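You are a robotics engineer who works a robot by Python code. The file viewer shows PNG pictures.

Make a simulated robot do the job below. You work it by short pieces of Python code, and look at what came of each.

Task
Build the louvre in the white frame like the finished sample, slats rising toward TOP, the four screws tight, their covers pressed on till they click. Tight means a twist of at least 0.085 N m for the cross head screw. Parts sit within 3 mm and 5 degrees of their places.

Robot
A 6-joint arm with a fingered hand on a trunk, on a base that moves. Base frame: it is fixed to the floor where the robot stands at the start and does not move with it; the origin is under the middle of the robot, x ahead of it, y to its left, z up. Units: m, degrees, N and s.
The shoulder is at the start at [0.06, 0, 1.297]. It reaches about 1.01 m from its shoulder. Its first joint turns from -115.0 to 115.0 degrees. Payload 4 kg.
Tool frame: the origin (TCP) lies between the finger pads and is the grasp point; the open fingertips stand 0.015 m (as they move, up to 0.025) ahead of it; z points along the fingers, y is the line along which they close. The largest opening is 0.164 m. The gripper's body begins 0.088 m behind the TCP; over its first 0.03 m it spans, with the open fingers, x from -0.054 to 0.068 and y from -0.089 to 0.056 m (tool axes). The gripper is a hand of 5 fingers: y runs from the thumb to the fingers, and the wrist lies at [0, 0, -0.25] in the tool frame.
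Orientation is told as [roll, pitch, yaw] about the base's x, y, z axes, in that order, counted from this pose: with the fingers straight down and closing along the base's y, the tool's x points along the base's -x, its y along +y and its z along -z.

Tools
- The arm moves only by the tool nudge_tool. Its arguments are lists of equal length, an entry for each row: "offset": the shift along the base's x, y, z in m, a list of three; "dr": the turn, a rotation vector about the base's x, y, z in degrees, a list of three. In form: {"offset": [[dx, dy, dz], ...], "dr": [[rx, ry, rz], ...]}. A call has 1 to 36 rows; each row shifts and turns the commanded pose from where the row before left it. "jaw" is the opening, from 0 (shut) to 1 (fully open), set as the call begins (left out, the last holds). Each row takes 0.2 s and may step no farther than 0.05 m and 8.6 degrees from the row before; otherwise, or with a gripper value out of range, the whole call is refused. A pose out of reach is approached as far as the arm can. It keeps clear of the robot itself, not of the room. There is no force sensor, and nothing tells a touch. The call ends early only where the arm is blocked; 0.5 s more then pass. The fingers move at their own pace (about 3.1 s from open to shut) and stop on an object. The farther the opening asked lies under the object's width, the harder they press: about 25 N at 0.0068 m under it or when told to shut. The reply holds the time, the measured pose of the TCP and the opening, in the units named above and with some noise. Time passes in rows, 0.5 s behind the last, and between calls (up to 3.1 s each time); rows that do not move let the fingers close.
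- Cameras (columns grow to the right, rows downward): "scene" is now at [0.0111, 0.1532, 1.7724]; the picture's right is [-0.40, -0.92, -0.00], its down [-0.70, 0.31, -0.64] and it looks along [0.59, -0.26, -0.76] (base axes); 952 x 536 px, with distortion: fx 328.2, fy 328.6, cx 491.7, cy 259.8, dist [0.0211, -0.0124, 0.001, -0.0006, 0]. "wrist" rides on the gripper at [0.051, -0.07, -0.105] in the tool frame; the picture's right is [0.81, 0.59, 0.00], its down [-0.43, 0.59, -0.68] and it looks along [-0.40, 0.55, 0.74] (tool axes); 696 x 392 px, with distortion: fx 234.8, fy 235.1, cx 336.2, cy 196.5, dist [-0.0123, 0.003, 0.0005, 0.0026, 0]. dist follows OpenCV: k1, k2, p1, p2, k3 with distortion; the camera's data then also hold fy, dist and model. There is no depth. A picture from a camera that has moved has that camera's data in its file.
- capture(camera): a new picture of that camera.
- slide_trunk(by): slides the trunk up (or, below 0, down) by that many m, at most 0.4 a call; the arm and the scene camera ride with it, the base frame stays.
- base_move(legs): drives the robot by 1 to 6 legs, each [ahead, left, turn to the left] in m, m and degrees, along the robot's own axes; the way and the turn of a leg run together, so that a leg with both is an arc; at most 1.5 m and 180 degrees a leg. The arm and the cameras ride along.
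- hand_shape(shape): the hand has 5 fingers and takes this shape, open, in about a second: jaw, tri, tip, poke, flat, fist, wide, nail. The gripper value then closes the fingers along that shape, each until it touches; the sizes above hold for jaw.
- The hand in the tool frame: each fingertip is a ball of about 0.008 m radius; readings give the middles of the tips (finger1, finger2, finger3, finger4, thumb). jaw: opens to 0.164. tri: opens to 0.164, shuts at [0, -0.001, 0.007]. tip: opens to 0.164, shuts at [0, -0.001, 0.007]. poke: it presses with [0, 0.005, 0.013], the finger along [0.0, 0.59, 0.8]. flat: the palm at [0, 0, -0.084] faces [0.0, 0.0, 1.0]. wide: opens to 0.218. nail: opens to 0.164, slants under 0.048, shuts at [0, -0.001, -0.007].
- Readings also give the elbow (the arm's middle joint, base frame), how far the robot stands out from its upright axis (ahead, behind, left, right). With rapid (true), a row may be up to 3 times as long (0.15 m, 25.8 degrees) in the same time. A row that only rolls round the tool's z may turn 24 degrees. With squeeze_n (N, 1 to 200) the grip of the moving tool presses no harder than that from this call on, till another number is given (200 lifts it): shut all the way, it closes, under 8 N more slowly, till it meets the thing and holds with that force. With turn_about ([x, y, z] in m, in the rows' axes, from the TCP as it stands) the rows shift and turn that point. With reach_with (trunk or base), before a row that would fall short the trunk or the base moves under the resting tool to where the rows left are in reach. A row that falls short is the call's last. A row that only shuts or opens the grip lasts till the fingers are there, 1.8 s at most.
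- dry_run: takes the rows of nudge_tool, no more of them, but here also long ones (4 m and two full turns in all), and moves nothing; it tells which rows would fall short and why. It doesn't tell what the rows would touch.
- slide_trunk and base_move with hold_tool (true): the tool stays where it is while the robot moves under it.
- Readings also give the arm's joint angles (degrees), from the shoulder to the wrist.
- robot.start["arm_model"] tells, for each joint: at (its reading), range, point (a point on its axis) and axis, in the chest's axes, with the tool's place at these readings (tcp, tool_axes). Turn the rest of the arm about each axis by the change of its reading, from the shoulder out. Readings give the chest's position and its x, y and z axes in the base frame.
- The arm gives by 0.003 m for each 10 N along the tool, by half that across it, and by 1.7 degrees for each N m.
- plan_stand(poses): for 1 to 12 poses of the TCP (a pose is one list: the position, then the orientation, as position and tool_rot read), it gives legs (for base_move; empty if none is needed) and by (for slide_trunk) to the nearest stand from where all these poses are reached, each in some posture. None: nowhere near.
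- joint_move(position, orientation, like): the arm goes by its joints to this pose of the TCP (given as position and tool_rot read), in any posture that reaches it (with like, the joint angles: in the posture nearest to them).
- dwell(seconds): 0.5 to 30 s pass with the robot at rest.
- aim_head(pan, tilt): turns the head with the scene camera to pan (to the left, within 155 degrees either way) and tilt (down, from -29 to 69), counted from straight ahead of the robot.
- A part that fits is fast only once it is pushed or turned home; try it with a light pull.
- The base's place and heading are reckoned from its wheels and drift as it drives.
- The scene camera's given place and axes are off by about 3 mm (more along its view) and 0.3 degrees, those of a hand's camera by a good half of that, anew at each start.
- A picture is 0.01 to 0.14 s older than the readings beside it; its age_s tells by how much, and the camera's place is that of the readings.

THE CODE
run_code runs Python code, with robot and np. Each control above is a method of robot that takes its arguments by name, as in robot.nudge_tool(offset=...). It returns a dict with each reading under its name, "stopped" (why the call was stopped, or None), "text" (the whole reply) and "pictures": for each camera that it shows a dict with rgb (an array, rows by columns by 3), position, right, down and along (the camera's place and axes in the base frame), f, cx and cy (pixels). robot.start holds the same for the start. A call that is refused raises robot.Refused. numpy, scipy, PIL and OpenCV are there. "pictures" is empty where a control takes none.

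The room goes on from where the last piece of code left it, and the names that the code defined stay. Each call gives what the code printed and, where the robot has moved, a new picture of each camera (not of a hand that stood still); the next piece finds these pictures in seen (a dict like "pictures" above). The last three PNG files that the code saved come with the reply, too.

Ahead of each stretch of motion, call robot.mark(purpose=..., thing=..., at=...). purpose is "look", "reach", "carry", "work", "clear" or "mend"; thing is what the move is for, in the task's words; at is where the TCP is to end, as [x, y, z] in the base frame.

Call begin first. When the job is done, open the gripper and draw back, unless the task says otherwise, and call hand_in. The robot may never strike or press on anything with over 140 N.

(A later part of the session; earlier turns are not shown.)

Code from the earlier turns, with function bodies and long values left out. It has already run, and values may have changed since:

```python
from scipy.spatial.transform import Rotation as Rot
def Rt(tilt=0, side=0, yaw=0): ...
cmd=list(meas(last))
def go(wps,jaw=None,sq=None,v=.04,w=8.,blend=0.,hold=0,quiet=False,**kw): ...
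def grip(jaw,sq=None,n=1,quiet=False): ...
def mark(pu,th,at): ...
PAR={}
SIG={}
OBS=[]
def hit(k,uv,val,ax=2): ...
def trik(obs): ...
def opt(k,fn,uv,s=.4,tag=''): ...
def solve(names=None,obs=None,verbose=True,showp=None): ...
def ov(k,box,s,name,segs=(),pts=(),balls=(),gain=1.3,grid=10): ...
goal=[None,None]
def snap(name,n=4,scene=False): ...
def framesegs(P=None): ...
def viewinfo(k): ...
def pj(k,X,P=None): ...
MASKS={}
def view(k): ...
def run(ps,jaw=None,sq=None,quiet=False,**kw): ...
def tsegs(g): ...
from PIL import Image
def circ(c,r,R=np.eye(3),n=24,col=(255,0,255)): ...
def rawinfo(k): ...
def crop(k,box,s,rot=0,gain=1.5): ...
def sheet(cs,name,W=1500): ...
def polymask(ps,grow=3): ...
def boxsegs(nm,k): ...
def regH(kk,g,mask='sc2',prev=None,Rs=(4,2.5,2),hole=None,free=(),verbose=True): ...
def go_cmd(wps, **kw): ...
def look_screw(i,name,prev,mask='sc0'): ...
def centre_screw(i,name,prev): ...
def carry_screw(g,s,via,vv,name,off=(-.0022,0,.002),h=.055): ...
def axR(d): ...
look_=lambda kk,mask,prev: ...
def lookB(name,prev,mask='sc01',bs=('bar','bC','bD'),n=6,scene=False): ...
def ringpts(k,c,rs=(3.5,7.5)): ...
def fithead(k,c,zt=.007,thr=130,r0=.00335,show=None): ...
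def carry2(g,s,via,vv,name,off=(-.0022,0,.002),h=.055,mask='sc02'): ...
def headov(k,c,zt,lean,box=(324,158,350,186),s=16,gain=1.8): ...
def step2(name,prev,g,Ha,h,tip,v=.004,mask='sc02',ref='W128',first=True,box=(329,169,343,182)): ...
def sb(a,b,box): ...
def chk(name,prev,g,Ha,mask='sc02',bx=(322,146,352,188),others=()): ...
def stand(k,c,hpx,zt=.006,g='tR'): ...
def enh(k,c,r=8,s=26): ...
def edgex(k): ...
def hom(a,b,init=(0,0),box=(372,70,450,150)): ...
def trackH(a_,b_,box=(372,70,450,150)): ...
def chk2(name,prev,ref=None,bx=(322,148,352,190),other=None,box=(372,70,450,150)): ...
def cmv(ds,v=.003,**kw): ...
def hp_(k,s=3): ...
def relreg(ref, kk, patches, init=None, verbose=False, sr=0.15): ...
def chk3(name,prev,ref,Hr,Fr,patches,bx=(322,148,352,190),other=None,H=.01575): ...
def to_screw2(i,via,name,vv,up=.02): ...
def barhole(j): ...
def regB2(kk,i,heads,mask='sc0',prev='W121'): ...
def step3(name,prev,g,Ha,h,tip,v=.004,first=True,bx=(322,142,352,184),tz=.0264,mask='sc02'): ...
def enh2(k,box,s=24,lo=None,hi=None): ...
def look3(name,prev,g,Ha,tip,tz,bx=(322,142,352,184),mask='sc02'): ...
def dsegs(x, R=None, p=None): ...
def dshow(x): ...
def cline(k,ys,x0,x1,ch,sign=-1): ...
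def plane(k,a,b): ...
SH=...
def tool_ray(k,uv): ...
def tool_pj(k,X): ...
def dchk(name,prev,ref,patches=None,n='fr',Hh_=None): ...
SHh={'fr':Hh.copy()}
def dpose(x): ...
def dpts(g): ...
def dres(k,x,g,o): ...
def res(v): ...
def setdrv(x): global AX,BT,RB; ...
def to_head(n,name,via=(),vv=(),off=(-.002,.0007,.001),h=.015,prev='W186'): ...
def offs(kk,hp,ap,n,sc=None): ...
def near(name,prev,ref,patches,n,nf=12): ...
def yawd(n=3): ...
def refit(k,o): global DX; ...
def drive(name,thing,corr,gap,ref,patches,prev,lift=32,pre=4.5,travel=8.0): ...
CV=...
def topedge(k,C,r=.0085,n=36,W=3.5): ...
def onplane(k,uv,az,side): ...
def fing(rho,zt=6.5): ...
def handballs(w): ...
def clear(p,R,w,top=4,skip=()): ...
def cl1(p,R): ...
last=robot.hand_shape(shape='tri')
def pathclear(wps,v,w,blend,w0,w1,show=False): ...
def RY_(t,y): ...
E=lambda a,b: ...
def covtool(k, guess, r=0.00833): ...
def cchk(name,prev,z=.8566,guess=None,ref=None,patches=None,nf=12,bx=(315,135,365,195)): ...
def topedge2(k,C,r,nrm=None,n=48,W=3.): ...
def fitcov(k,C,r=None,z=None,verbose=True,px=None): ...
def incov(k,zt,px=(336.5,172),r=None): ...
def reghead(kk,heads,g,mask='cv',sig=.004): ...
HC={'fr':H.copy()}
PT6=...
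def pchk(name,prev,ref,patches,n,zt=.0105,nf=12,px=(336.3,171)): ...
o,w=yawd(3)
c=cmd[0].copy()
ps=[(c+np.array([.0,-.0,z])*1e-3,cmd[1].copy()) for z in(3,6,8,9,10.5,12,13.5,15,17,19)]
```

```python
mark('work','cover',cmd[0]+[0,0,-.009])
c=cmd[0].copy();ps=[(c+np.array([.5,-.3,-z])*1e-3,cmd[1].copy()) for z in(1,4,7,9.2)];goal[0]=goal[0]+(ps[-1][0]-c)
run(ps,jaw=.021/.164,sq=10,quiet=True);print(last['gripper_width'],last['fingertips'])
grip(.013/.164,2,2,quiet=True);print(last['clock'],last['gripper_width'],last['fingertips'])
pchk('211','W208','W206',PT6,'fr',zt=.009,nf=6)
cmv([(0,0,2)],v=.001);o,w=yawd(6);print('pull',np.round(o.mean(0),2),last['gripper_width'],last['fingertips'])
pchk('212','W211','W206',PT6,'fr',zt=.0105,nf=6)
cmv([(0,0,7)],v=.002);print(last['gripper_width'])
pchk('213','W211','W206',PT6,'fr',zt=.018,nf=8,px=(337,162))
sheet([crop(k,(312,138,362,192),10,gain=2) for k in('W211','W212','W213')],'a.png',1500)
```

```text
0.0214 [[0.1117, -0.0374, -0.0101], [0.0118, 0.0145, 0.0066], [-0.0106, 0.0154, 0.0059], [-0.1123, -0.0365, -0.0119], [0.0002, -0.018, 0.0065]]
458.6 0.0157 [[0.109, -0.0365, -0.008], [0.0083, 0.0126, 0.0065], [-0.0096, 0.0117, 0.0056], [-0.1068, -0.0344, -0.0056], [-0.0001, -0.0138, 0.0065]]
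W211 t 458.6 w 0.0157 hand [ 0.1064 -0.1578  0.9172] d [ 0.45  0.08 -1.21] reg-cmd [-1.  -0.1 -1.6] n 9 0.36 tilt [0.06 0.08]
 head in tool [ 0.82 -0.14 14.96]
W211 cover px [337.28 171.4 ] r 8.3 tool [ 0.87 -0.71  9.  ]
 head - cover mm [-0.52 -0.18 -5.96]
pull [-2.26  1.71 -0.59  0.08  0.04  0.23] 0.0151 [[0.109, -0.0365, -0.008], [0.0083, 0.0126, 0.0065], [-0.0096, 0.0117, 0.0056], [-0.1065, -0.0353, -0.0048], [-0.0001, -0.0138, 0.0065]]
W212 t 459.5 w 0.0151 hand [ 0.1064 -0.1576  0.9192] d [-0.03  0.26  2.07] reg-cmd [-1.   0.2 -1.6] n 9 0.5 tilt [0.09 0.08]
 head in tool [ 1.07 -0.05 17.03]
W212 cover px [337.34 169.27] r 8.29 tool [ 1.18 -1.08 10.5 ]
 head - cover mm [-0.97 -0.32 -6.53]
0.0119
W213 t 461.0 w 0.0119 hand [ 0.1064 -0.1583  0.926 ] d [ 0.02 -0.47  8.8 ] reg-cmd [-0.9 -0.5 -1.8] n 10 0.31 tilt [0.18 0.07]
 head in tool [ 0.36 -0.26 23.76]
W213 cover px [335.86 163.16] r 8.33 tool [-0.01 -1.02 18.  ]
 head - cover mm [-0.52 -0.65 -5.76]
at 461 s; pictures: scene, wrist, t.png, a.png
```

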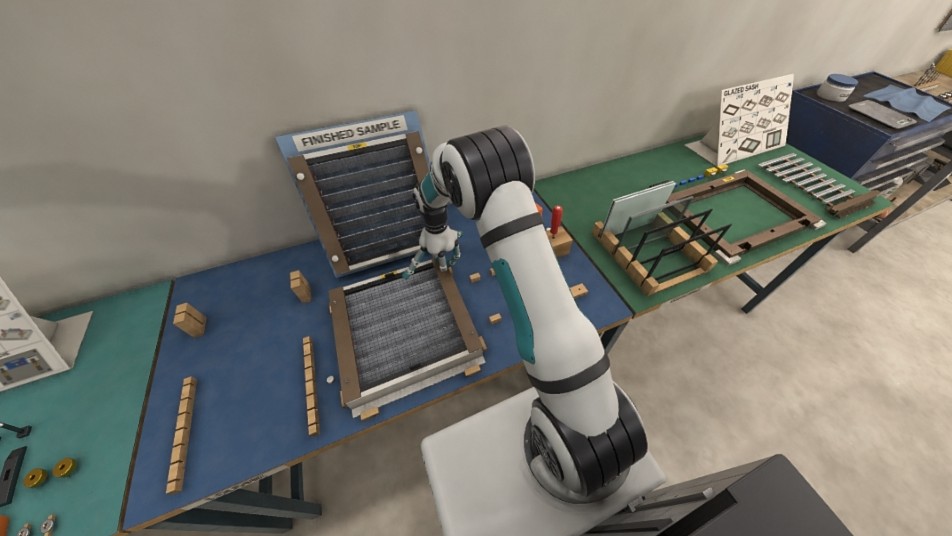

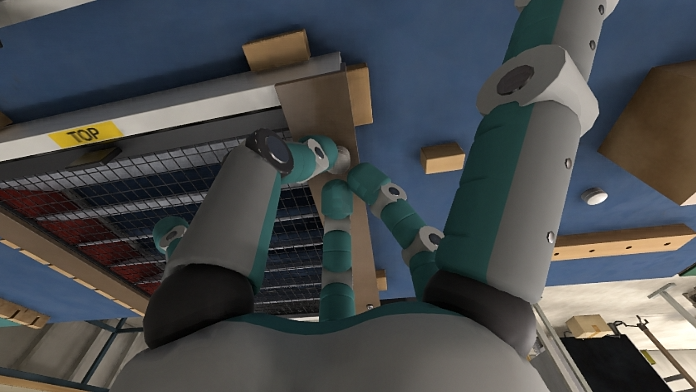

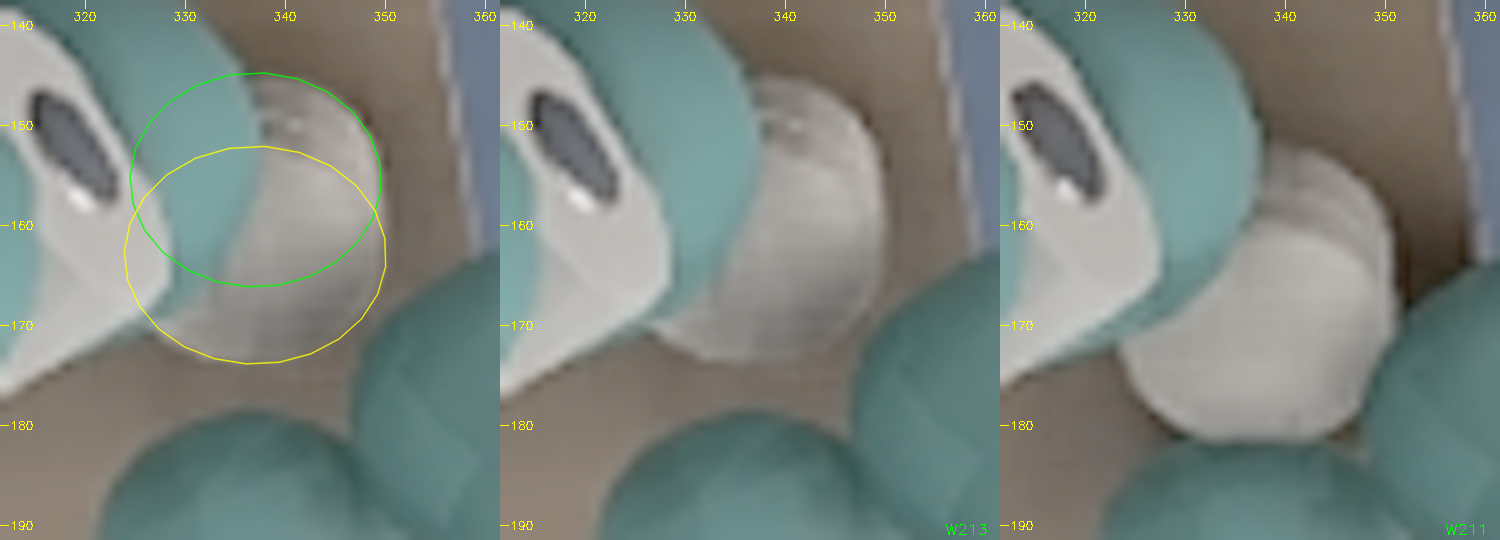

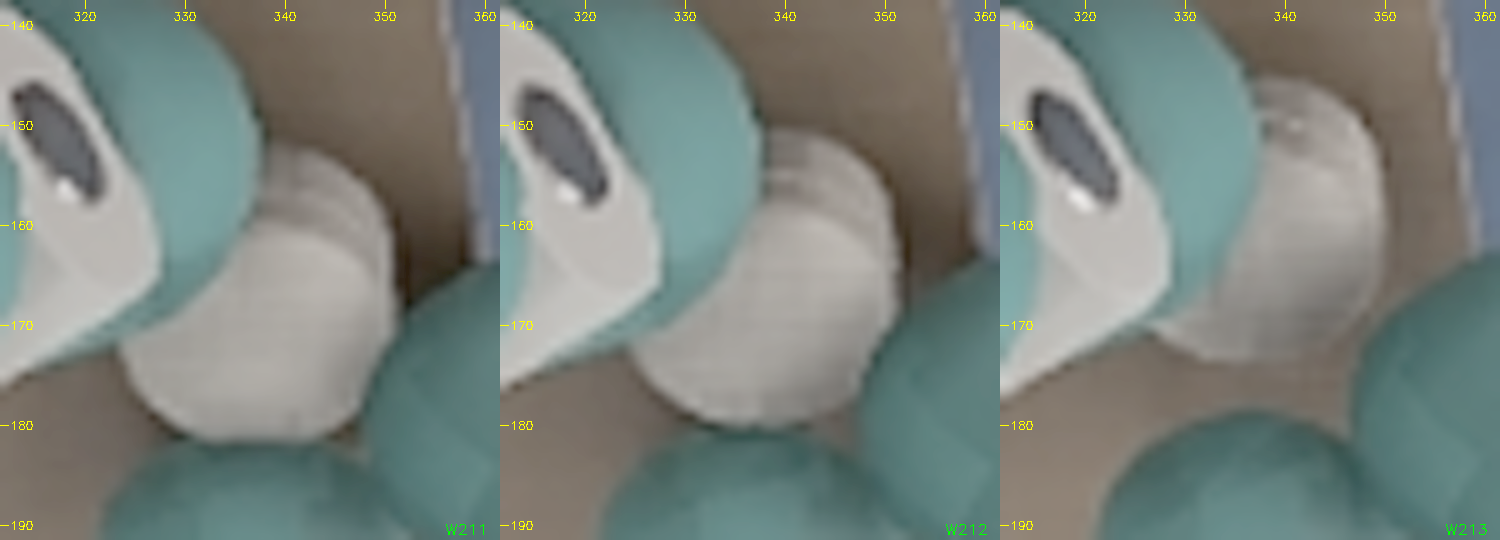

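```python
Rc=RY_(2,-187);hc=np.r_[CV['c'][0]+.001-.0025,CV['c'][1]-.0005,.903]
wps=[(np.array([.12,-.19,.975]),Rt(0,0,-158)),(np.array([.185,-.33,.985]),Rt(0,0,-170)),(np.array([.19,-.52,.97]),RY_(1,-184)),(hc+[.008,0,.03],Rc),(hc,Rc)]
V=[.025,.04,.04,.03,.02]
ps=pathclear(wps,V,6.,.8,.012,.024)
worst=min(clear(p,R,.024,1)[0][0] for p,R in ps[1:])
if worst>5:
    mark('reach','cover',np.r_[CV['c'][:2],.8665])
    go_cmd(wps,v=V,w=6.,blend=.8,jaw=.024/.164,sq=25,hold=1)
    snap('214',16,scene=True);view('W214');PAR['vW214'][:]=PAR['vW206']
    print(last['clock'],last['gripper_width'],cmd[0],viewinfo('W214')[0],rawinfo('W214')[0],last['joint angles'])
    ov('W214',(150,60,560,330),3.4,'w.png',segs=boxsegs('bD','W214')+circ(CV['c'],.0083),grid=20,gain=1.8)
```

```text
16 rows; worst [(11.2, 'block', 'f2', 15), (16.3, 'block', 'f2', 14), (22.1, 'frame', 'f3', 0)]
every row is in reach
fingertips at the last pose, as now bent (base frame): [[0.782, -0.998, 0.911], [0.757, -0.888, 0.896], [0.761, -0.87, 0.896], [0.828, -0.783, 0.908], [0.784, -0.885, 0.895]]
465.0 0.0229 [ 0.1598 -0.565   0.903 ] [ 0.1596 -0.5654  0.9007] [ 0.1587 -0.5645  0.9028] [29.8, 77.2, 0.0, 33.6, -0.9, 70.9, 157.4]
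at 465 s; pictures: scene, wrist, w.png
```

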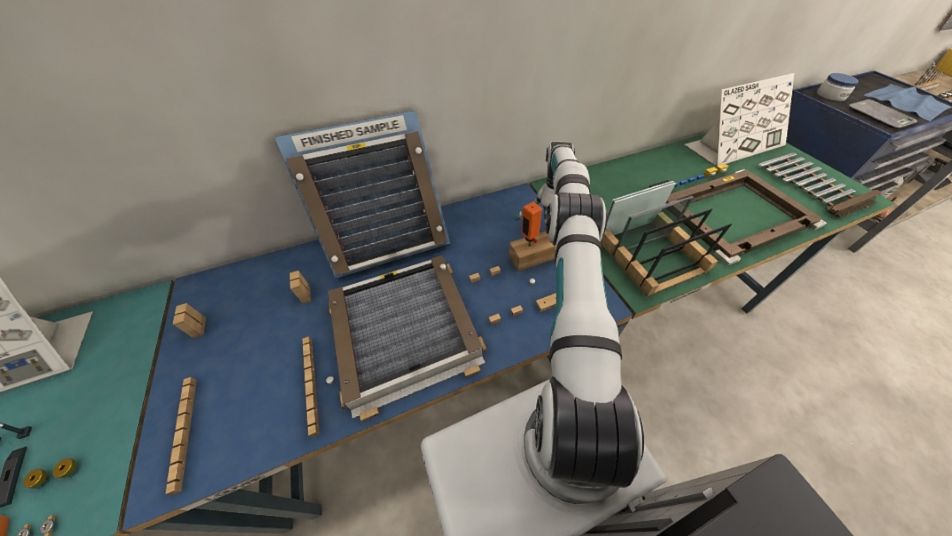

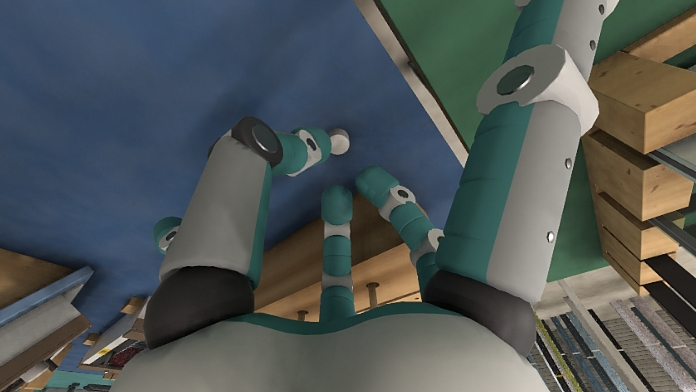

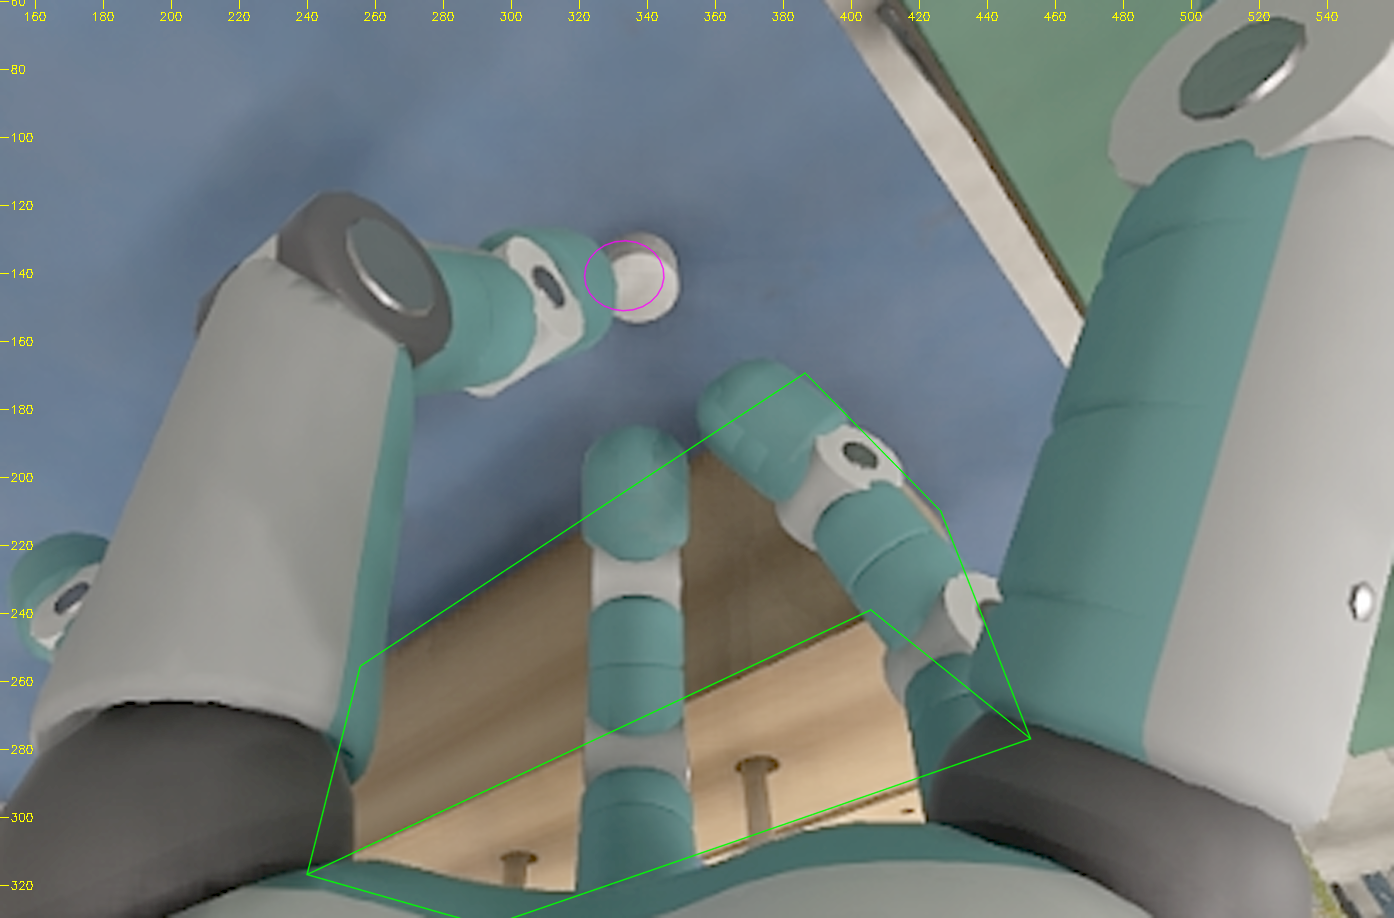

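```python
PAR['vW214'][:]=PAR['vW201'];PAR['vW200'][:]=PAR['vW201']
sheet([crop('W214',(570,30,696,200),4,gain=1.3),crop('W200',(590,20,696,200),4,gain=1.3),crop('W199',(380,170,470,250),5,gain=1.3)],'a.png',1400)
print(trik([('W214',(611,52)),('W200',(651,52)),('W201',(662,158))]))
print(trik([('W214',(596,125)),('W200',(626,135))]) )
p,R=viewinfo('W214');print(p,rawinfo('W214')[0]);C,r=fitcov('W214',CV['c'],px=(338,144.3))
for dz in(0,-.001,.001):
    C_=hit('W214',pj('W214',C)[0],.8566+dz);print(dz,np.round((C_-(p+R@[.0003,0,.0093]))*1e3,2))
print('f1 tip',p+R@np.array(last['fingertips'][0]))
```

```text
(array([ 0.0612, -0.7403,  0.8169]), [6.1, 6.5, 5.1])
(array([-0.0358, -0.7435,  0.7956]), [6.7, 6.7])
[ 0.1648 -0.5676  0.904 ] [ 0.1587 -0.5645  0.9028]
W214 centre [ 0.1606 -0.5657  0.8566] r 8.46 n 34 rms 0.1 px [337.4 144.5]
0 [ -3.85   2.24 -38.11]
-0.001 [ -4.32   2.65 -39.11]
0.001 [ -3.37   1.84 -37.11]
f1 tip [ 0.1884 -0.6824  0.9114]
at 465 s; pictures: a.png
```

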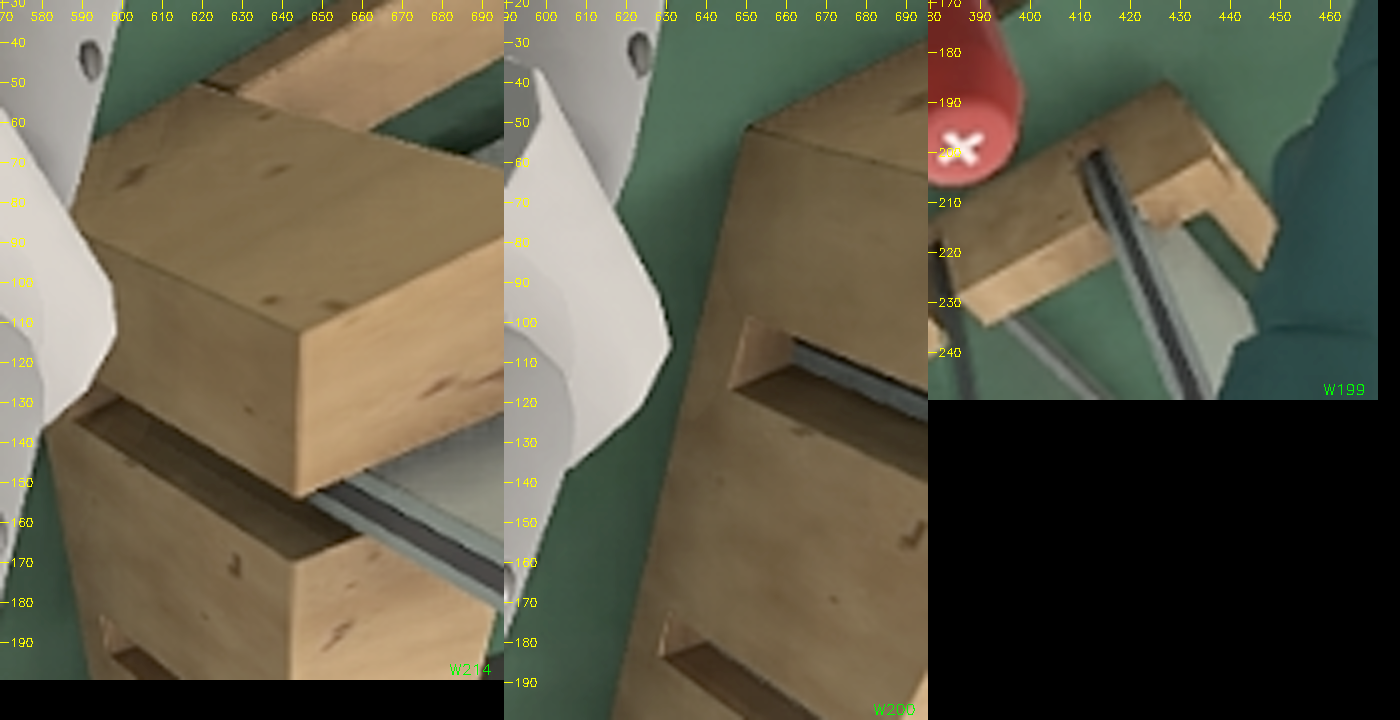

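```python
q=hit('W200',(651,52),.848);print('rack corner',q,hit('W199',(428,186),.848));assert q[0]<.15
Rc0=Rot.from_rotvec([0,0,-np.radians(.25)]).as_matrix()@Rt(0,0,-187)
c=cmd[0].copy();print(clear(np.r_[.1615,-.565,.8665],Rc0,.023))
wps=[(c+[-.0033,.0018,-.014],Rc0),(c+[-.0033,.0018,-.0366],Rc0)]
go(wps,v=.01,w=3,blend=.5,quiet=True);goal[0],goal[1]=cmd[0].copy(),Rt(0,0,-187)
snap('215',10);view('W215');PAR['vW215'][:]=PAR['vW201'];print(last['clock'],last['gripper_width'],last['fingertips'],rawinfo('W215')[0],cmd[0]);incov('W215',.0093)
Image.fromarray(crop('W215',(310,140,370,200),11,gain=2)).save('a.png')
```

```text
rack corner [ 0.0933 -0.7049  0.848 ] [ 0.0891 -0.7049  0.848 ]
[(6.0, 'block', 'f3'), (24.9, 'red', 'palm'), (64.7, 'driver', 'palm'), (95.9, 'slider', 'palm')]
466.5 0.023 [[0.1114, -0.0361, -0.0087], [0.0116, 0.0163, 0.0074], [-0.0131, 0.016, 0.0071], [-0.1095, -0.0349, -0.0069], [0.0004, -0.0208, 0.0076]] [ 0.1543 -0.5633  0.8657] [ 0.1565 -0.5632  0.8664]
W215 cover px [334.88 171.28] r 8.36 tool [-0.39 -1.45  9.29]
at 467 s; pictures: scene, wrist, a.png
```

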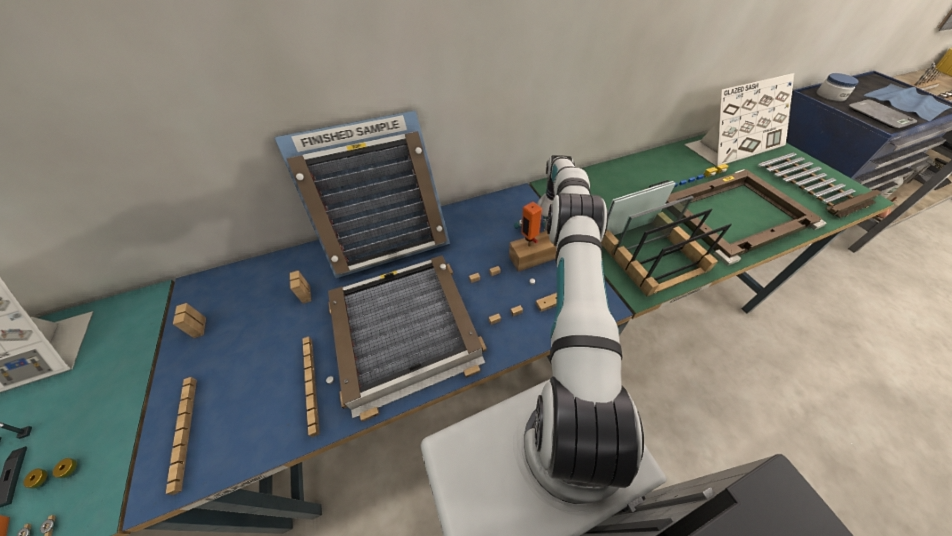

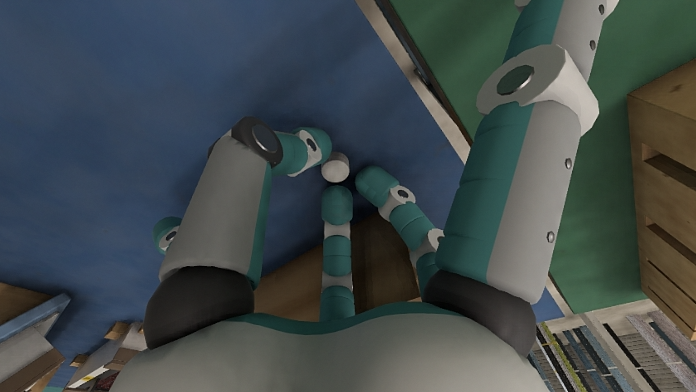

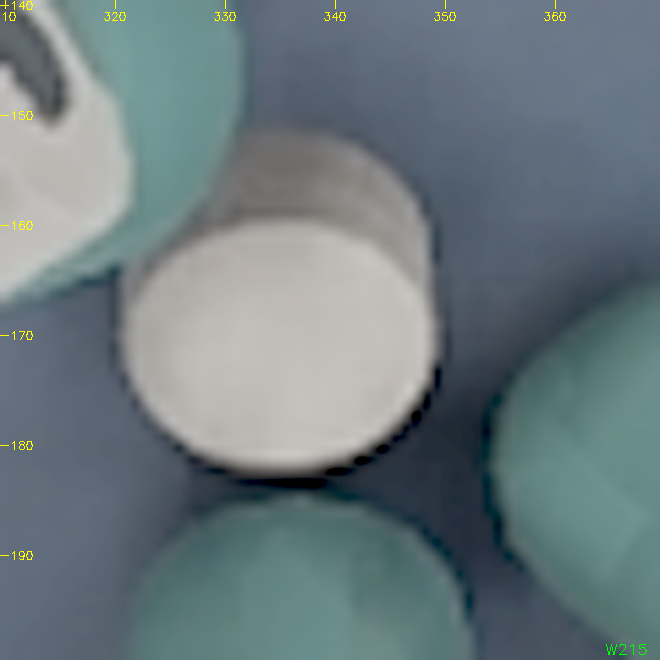

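```python
c=cmd[0].copy();ps=[(c+np.array([1.2,.4,-1.1])*1e-3,cmd[1].copy())]*3;goal[0]=ps[-1][0].copy()
run(ps,jaw=.013/.164,sq=2,quiet=True);print(last['clock'],last['gripper_width'],last['fingertips'])
snap('216',6);view('W216');PAR['vW216'][:]=PAR['vW201'];print(rawinfo('W216')[0]);incov('W216',.008)
mark('carry','cover',np.r_[SH['nr'][:2],.917])
cmv([(1,0,16)],v=.006)
snap('217',8);view('W217');PAR['vW217'][:]=PAR['vW201'];incov('W217',.008);print(last['gripper_width'])
sheet([crop(k,(310,140,370,200),11,gain=2) for k in('W216','W217')],'a.png',1320)
for y in(-150,-165): print(y,clear(np.r_[SH['nr'][:2],.915],Rt(0,0,y),.016,3,skip=('frame',)))
Rn=Rt(0,0,-150);hn=np.r_[SHh['nr'][:2]+[.0005,.0005],.962]
wps=[(np.array([.18,-.555,.935]),Rt(0,0,-186)),(np.array([.19,-.46,.97]),Rt(0,0,-180)),(np.array([.17,-.33,.985]),Rt(0,0,-170)),(np.array([.05,-.24,.985]),Rt(0,0,-160)),(hn+[.04,-.02,.012],Rn),(hn,Rn)]
V=[.025,.04,.045,.045,.045,.025]
ps=pathclear(wps,V,6.,.8,.016,.016)
```

```text
467.6 0.0152 [[0.1079, -0.0354, -0.0066], [0.0095, 0.0119, 0.006], [-0.0094, 0.0119, 0.007], [-0.1067, -0.0356, -0.0051], [0.0002, -0.0149, 0.0057]]
[ 0.1552 -0.5637  0.8665]
W216 cover px [336.91 172.66] r 8.16 tool [ 0.57 -0.68  7.99]
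W217 cover px [337.01 172.59] r 8.11 tool [ 0.65 -0.69  7.99]
0.0151
-150 [(17.7, 'tabN', 'f4'), (41.8, 'sill', 'f3'), (63.7, 'bE', 'f1')]
-165 [(29.9, 'tabN', 'f4'), (42.4, 'sill', 'f3'), (53.0, 'bE', 'f1')]
18 rows; worst [(8.0, 'block', 'f2', 0), (26.6, 'block', 'f2', 1), (28.6, 'driver', 'palm', 6)]
every row is in reach
fingertips at the last pose, as now bent (base frame): [[0.598, -0.527, 0.966], [0.515, -0.458, 0.956], [0.507, -0.442, 0.955], [0.509, -0.336, 0.965], [0.536, -0.439, 0.956]]
at 469 s; pictures: scene, wrist, a.png
```

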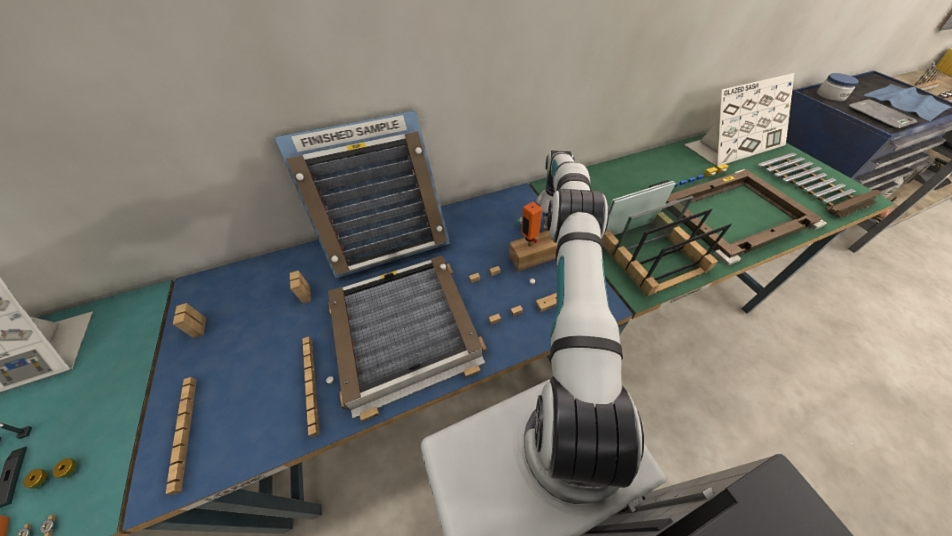

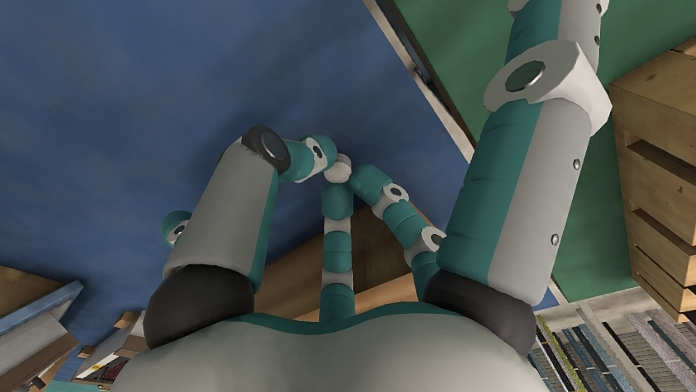

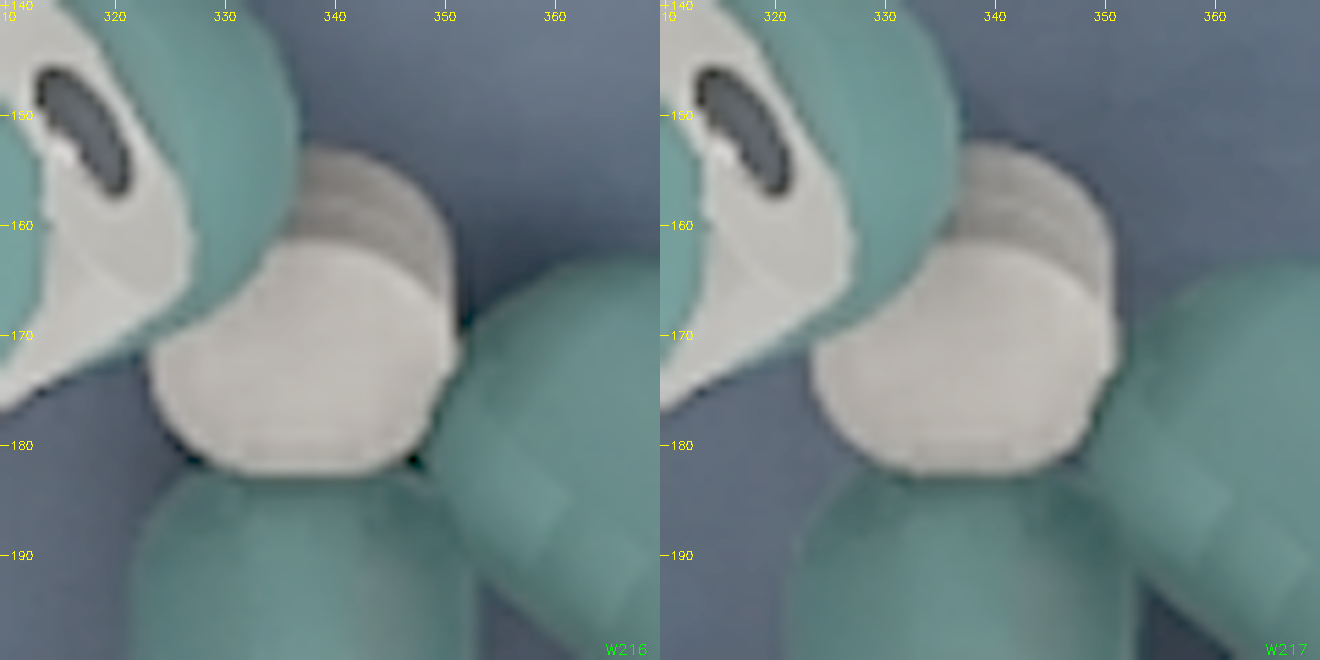

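```python
Rn=Rt(0,0,-45);hn=np.r_[SHh['nr'][:2]+[.0,.001],.962]
wps=[(np.array([.18,-.555,.935]),Rt(0,0,-186)),(np.array([.19,-.46,.97]),Rt(0,0,-178)),(np.array([.165,-.31,.985]),Rt(0,0,-155)),(np.array([.03,-.22,.985]),Rt(0,0,-100)),(hn+[.025,-.012,.01],Rt(0,0,-53)),(hn,Rn)]
V=[.025,.04,.045,.045,.045,.02]
ps=pathclear(wps,V,8.,.8,.016,.016);print(clear(np.r_[SH['nr'][:2],.913],Rn,.016,3,skip=('frame',)))
worst=min(clear(p,R,.016,1)[0][0] for p,R in ps[1:])
if worst>12:
    go_cmd(wps,v=V,w=8.,blend=.8,hold=1)
    snap('218',16,scene=True);view('W218');PAR['vW218'][:]=PAR['vW193']
    print(last['clock'],last['gripper_width'],cmd[0],viewinfo('W218')[0],rawinfo('W218')[0]);incov('W218',.009)
    ov('W218',(0,0,696,392),2,'w.png',segs=tsegs('tR')+tsegs('tL')+framesegs()[:4]+framesegs()[8:12],grid=50)
    Image.fromarray(crop('W218',(310,115,370,195),11,gain=1.6)).save('a.png')
```

```text
24 rows; worst [(8.1, 'block', 'f2', 0), (26.8, 'block', 'f2', 1), (29.6, 'driver', 'palm', 5)]
every row is in reach
fingertips at the last pose, as now bent (base frame): [[0.581, -0.35, 0.966], [0.536, -0.448, 0.955], [0.522, -0.459, 0.954], [0.42, -0.484, 0.965], [0.512, -0.433, 0.955]]
[(43.2, 'sill', 'th'), (60.7, 'bE', 'f3'), (75.0, 'tabN', 'f1')]
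475.1 0.0149 [-0.1322 -0.1552  0.962 ] [-0.1312 -0.1529  0.9614] [-0.1332 -0.1549  0.962 ]
W218 cover px [336.92 172.49] r 8.1 tool [ 0.21 -0.17  9.  ]
at 475 s; pictures: scene, wrist, w.png, a.png
```

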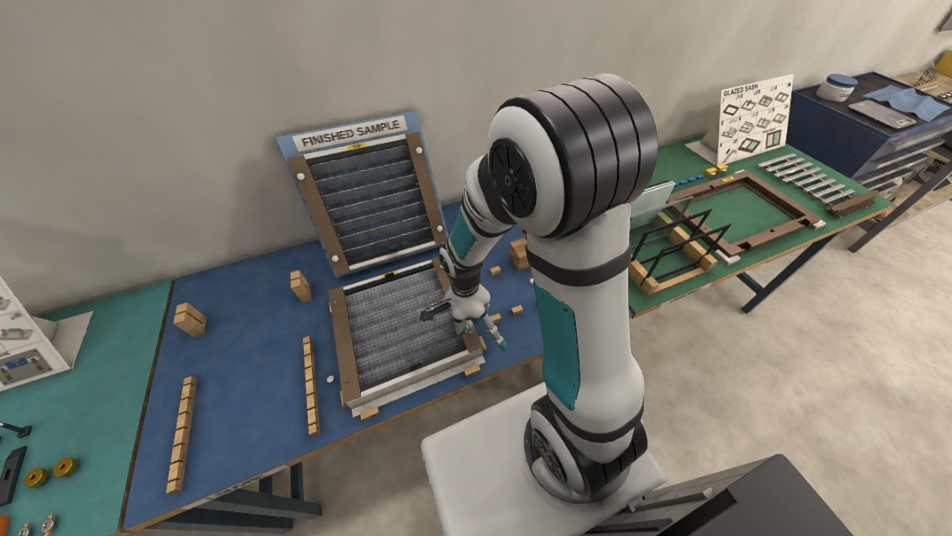

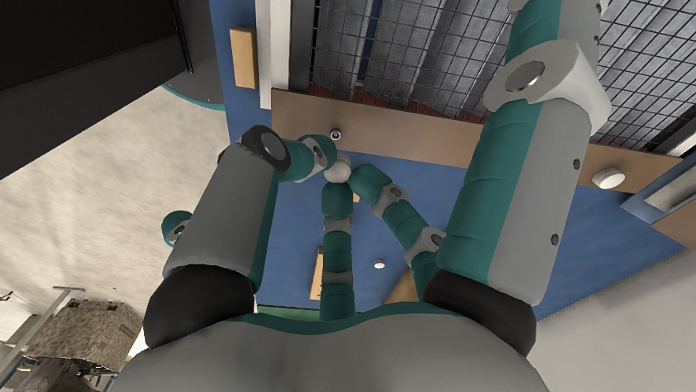

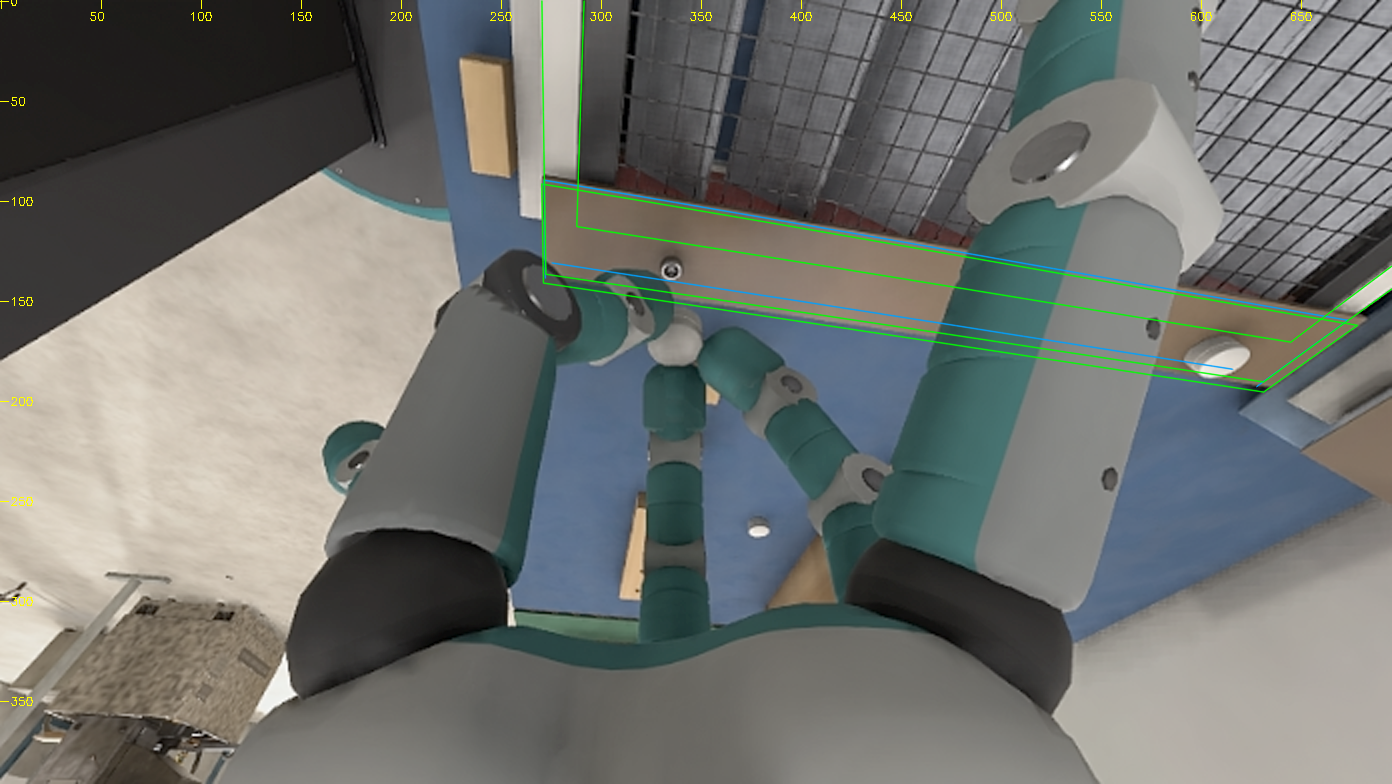

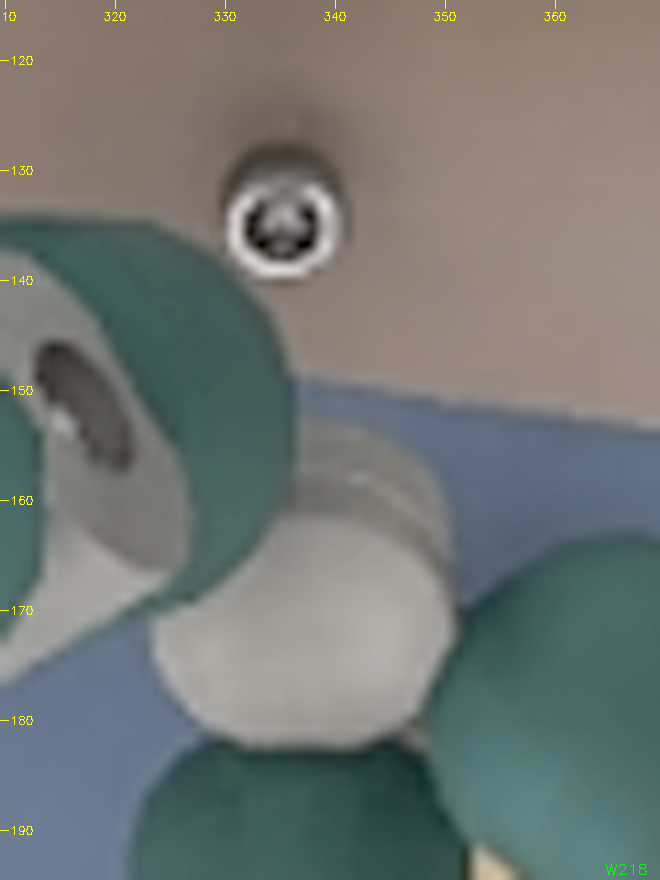

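```python
MASKS['cv2']=MASKS['cv']|polymask([[(480,95),(505,50),(510,0),(600,0),(612,110),(590,140),(545,300),(440,260)]],2)
kk='W218';OBS[:]=[o for o in OBS if o[1]!=kk];SIG['v'+kk]=(PAR['v'+kk].copy(),np.r_[[.003]*3,np.radians([.15]*3)])
opt(kk,lambda P:np.r_[SHh['nr'][:2],.9022],(335.3,134.9),.4,'h');opt(kk,lambda P:np.array([.1072,-.1584,.9077]),(611,181),1.,'h');solve(['v'+kk],[o for o in OBS if o[1]==kk],verbose=False)
p,R=regH(kk,'tR',mask='cv2',Rs=(2.5,2,1.5));print(p,(p-cmd[0])*1e3,np.degrees(R[:2,2]))
H=hit(kk,(335.3,134.9),.9022);print(H)
ov(kk,(322,120,350,148),20,'a.png',segs=circ(H-[0,0,.0012],.00475)+circ(H-[0,0,.0032],.00475,col=(0,255,0)),gain=1.5);a=np.array(Image.open('a.png'))
F=np.array([.1072,-.1584,.899]);ov(kk,(585,160,635,200),14,'a.png',segs=circ(F,.0083,col=(0,255,0))+circ(F+[0,0,.0087],.0083),gain=1.1);sheet([a,np.array(Image.open('a.png'))],'a.png',1300)
C,t=incov(kk,.009,r=.0083);print('move mm',np.round((H-C)*1e3,2))
ov(kk,(200,0,696,220),2.8,'w.png',segs=tsegs('tR')+framesegs()[:4]+framesegs()[8:12],grid=50)
```

```text
vW218 [ 2.4 -0.1  0.9  0.4 -2.2  3.2] +- [0.5 0.5 0.5 2.4 1.8 1.1]
W218 ttRn -0.5/0.2
[('ttRin', 14), ('ttRout', 14), ('ttRn', 12), ('ttRf', 14), ('@eo-1', 14), ('@ei-1', 14)]
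[-0.131  -0.155   0.9612] [ 1.1715  0.1573 -0.7676] [-0.2643 -0.0913]
[-0.1323 -0.1568  0.9022]
W218 cover px [336.85 172.41] r 8.19 tool [ 0.21 -0.25  9.  ]
move mm [ -1.18  -2.07 -50.03]
at 475 s; pictures: a.png, w.png
```

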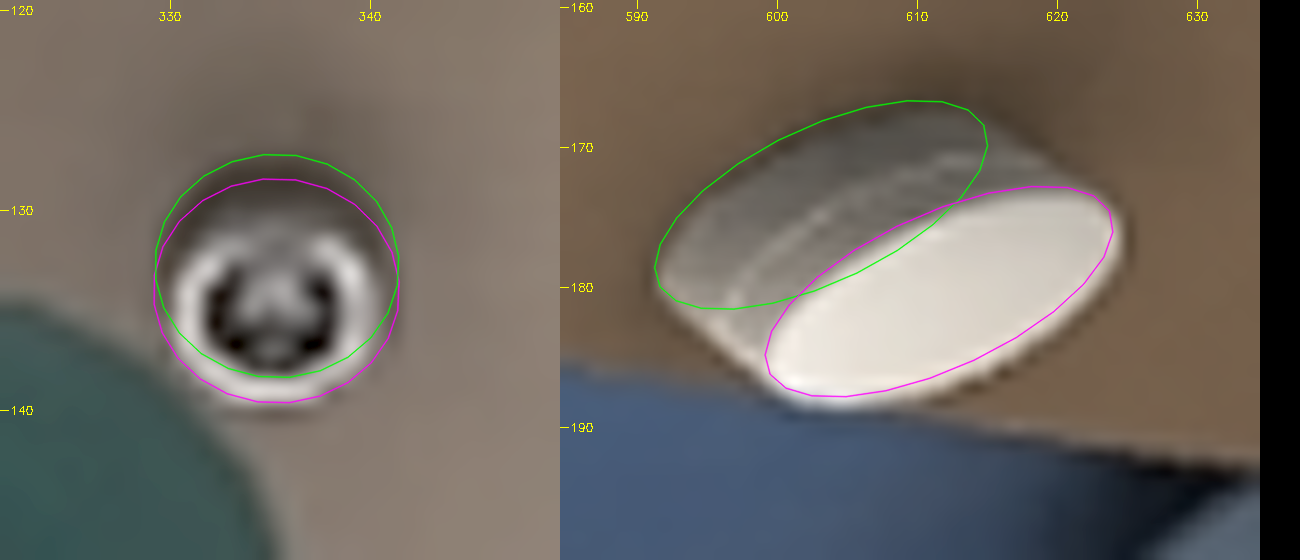

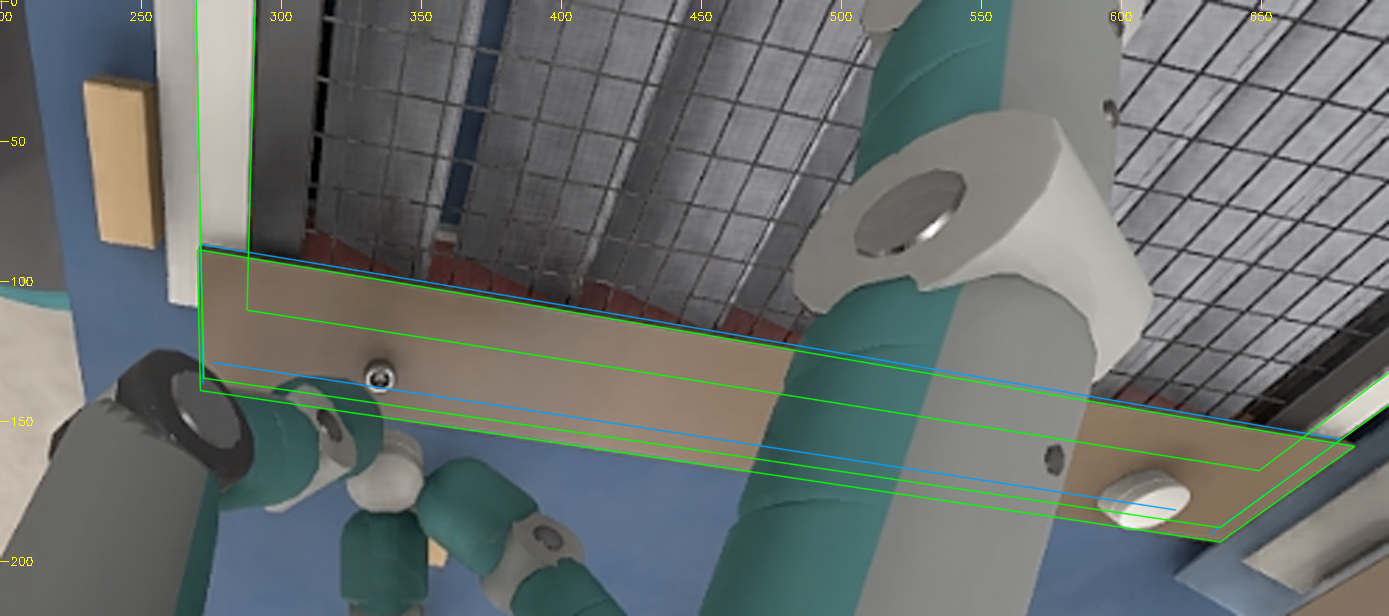

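```python
HC['nr']=H.copy()
PT7=[(272,88,9,.897),(289,90,8,.897),(231,29,9,.861),(238,86,9,.861),(260,107,7,.856),(312,85,9,.89),(358,87,10,.885),(340,40,16,.895),(450,70,16,.895),(379,264,10,.855),(315,295,8,.864)]
mark('carry','cover',cmd[0]+[-.0012,-.002,-.044])
cmv([(-1.2,-1.9,-16),(0,0,-22.5)],v=.013,blend=.5,hold=1)
pchk('219','W218','W218',PT7,'nr',zt=.009,px=(336.9,172.4))
```

```text
W219 t 476.3 w 0.0149 hand [-0.1327 -0.1574  0.9227] d [ -1.64  -2.32 -38.55] reg-cmd [ 0.7 -0.3 -0.8] n 8 0.52 tilt [-0.33  0.03]
 head in tool [ 0.75 -0.03 20.48]
W219 cover px [336.86 172.33] r 8.22 tool [ 0.25 -0.29  9.  ]
 head - cover mm [  0.47   0.18 -11.48]
at 476 s; pictures: scene, wrist, t.png
```

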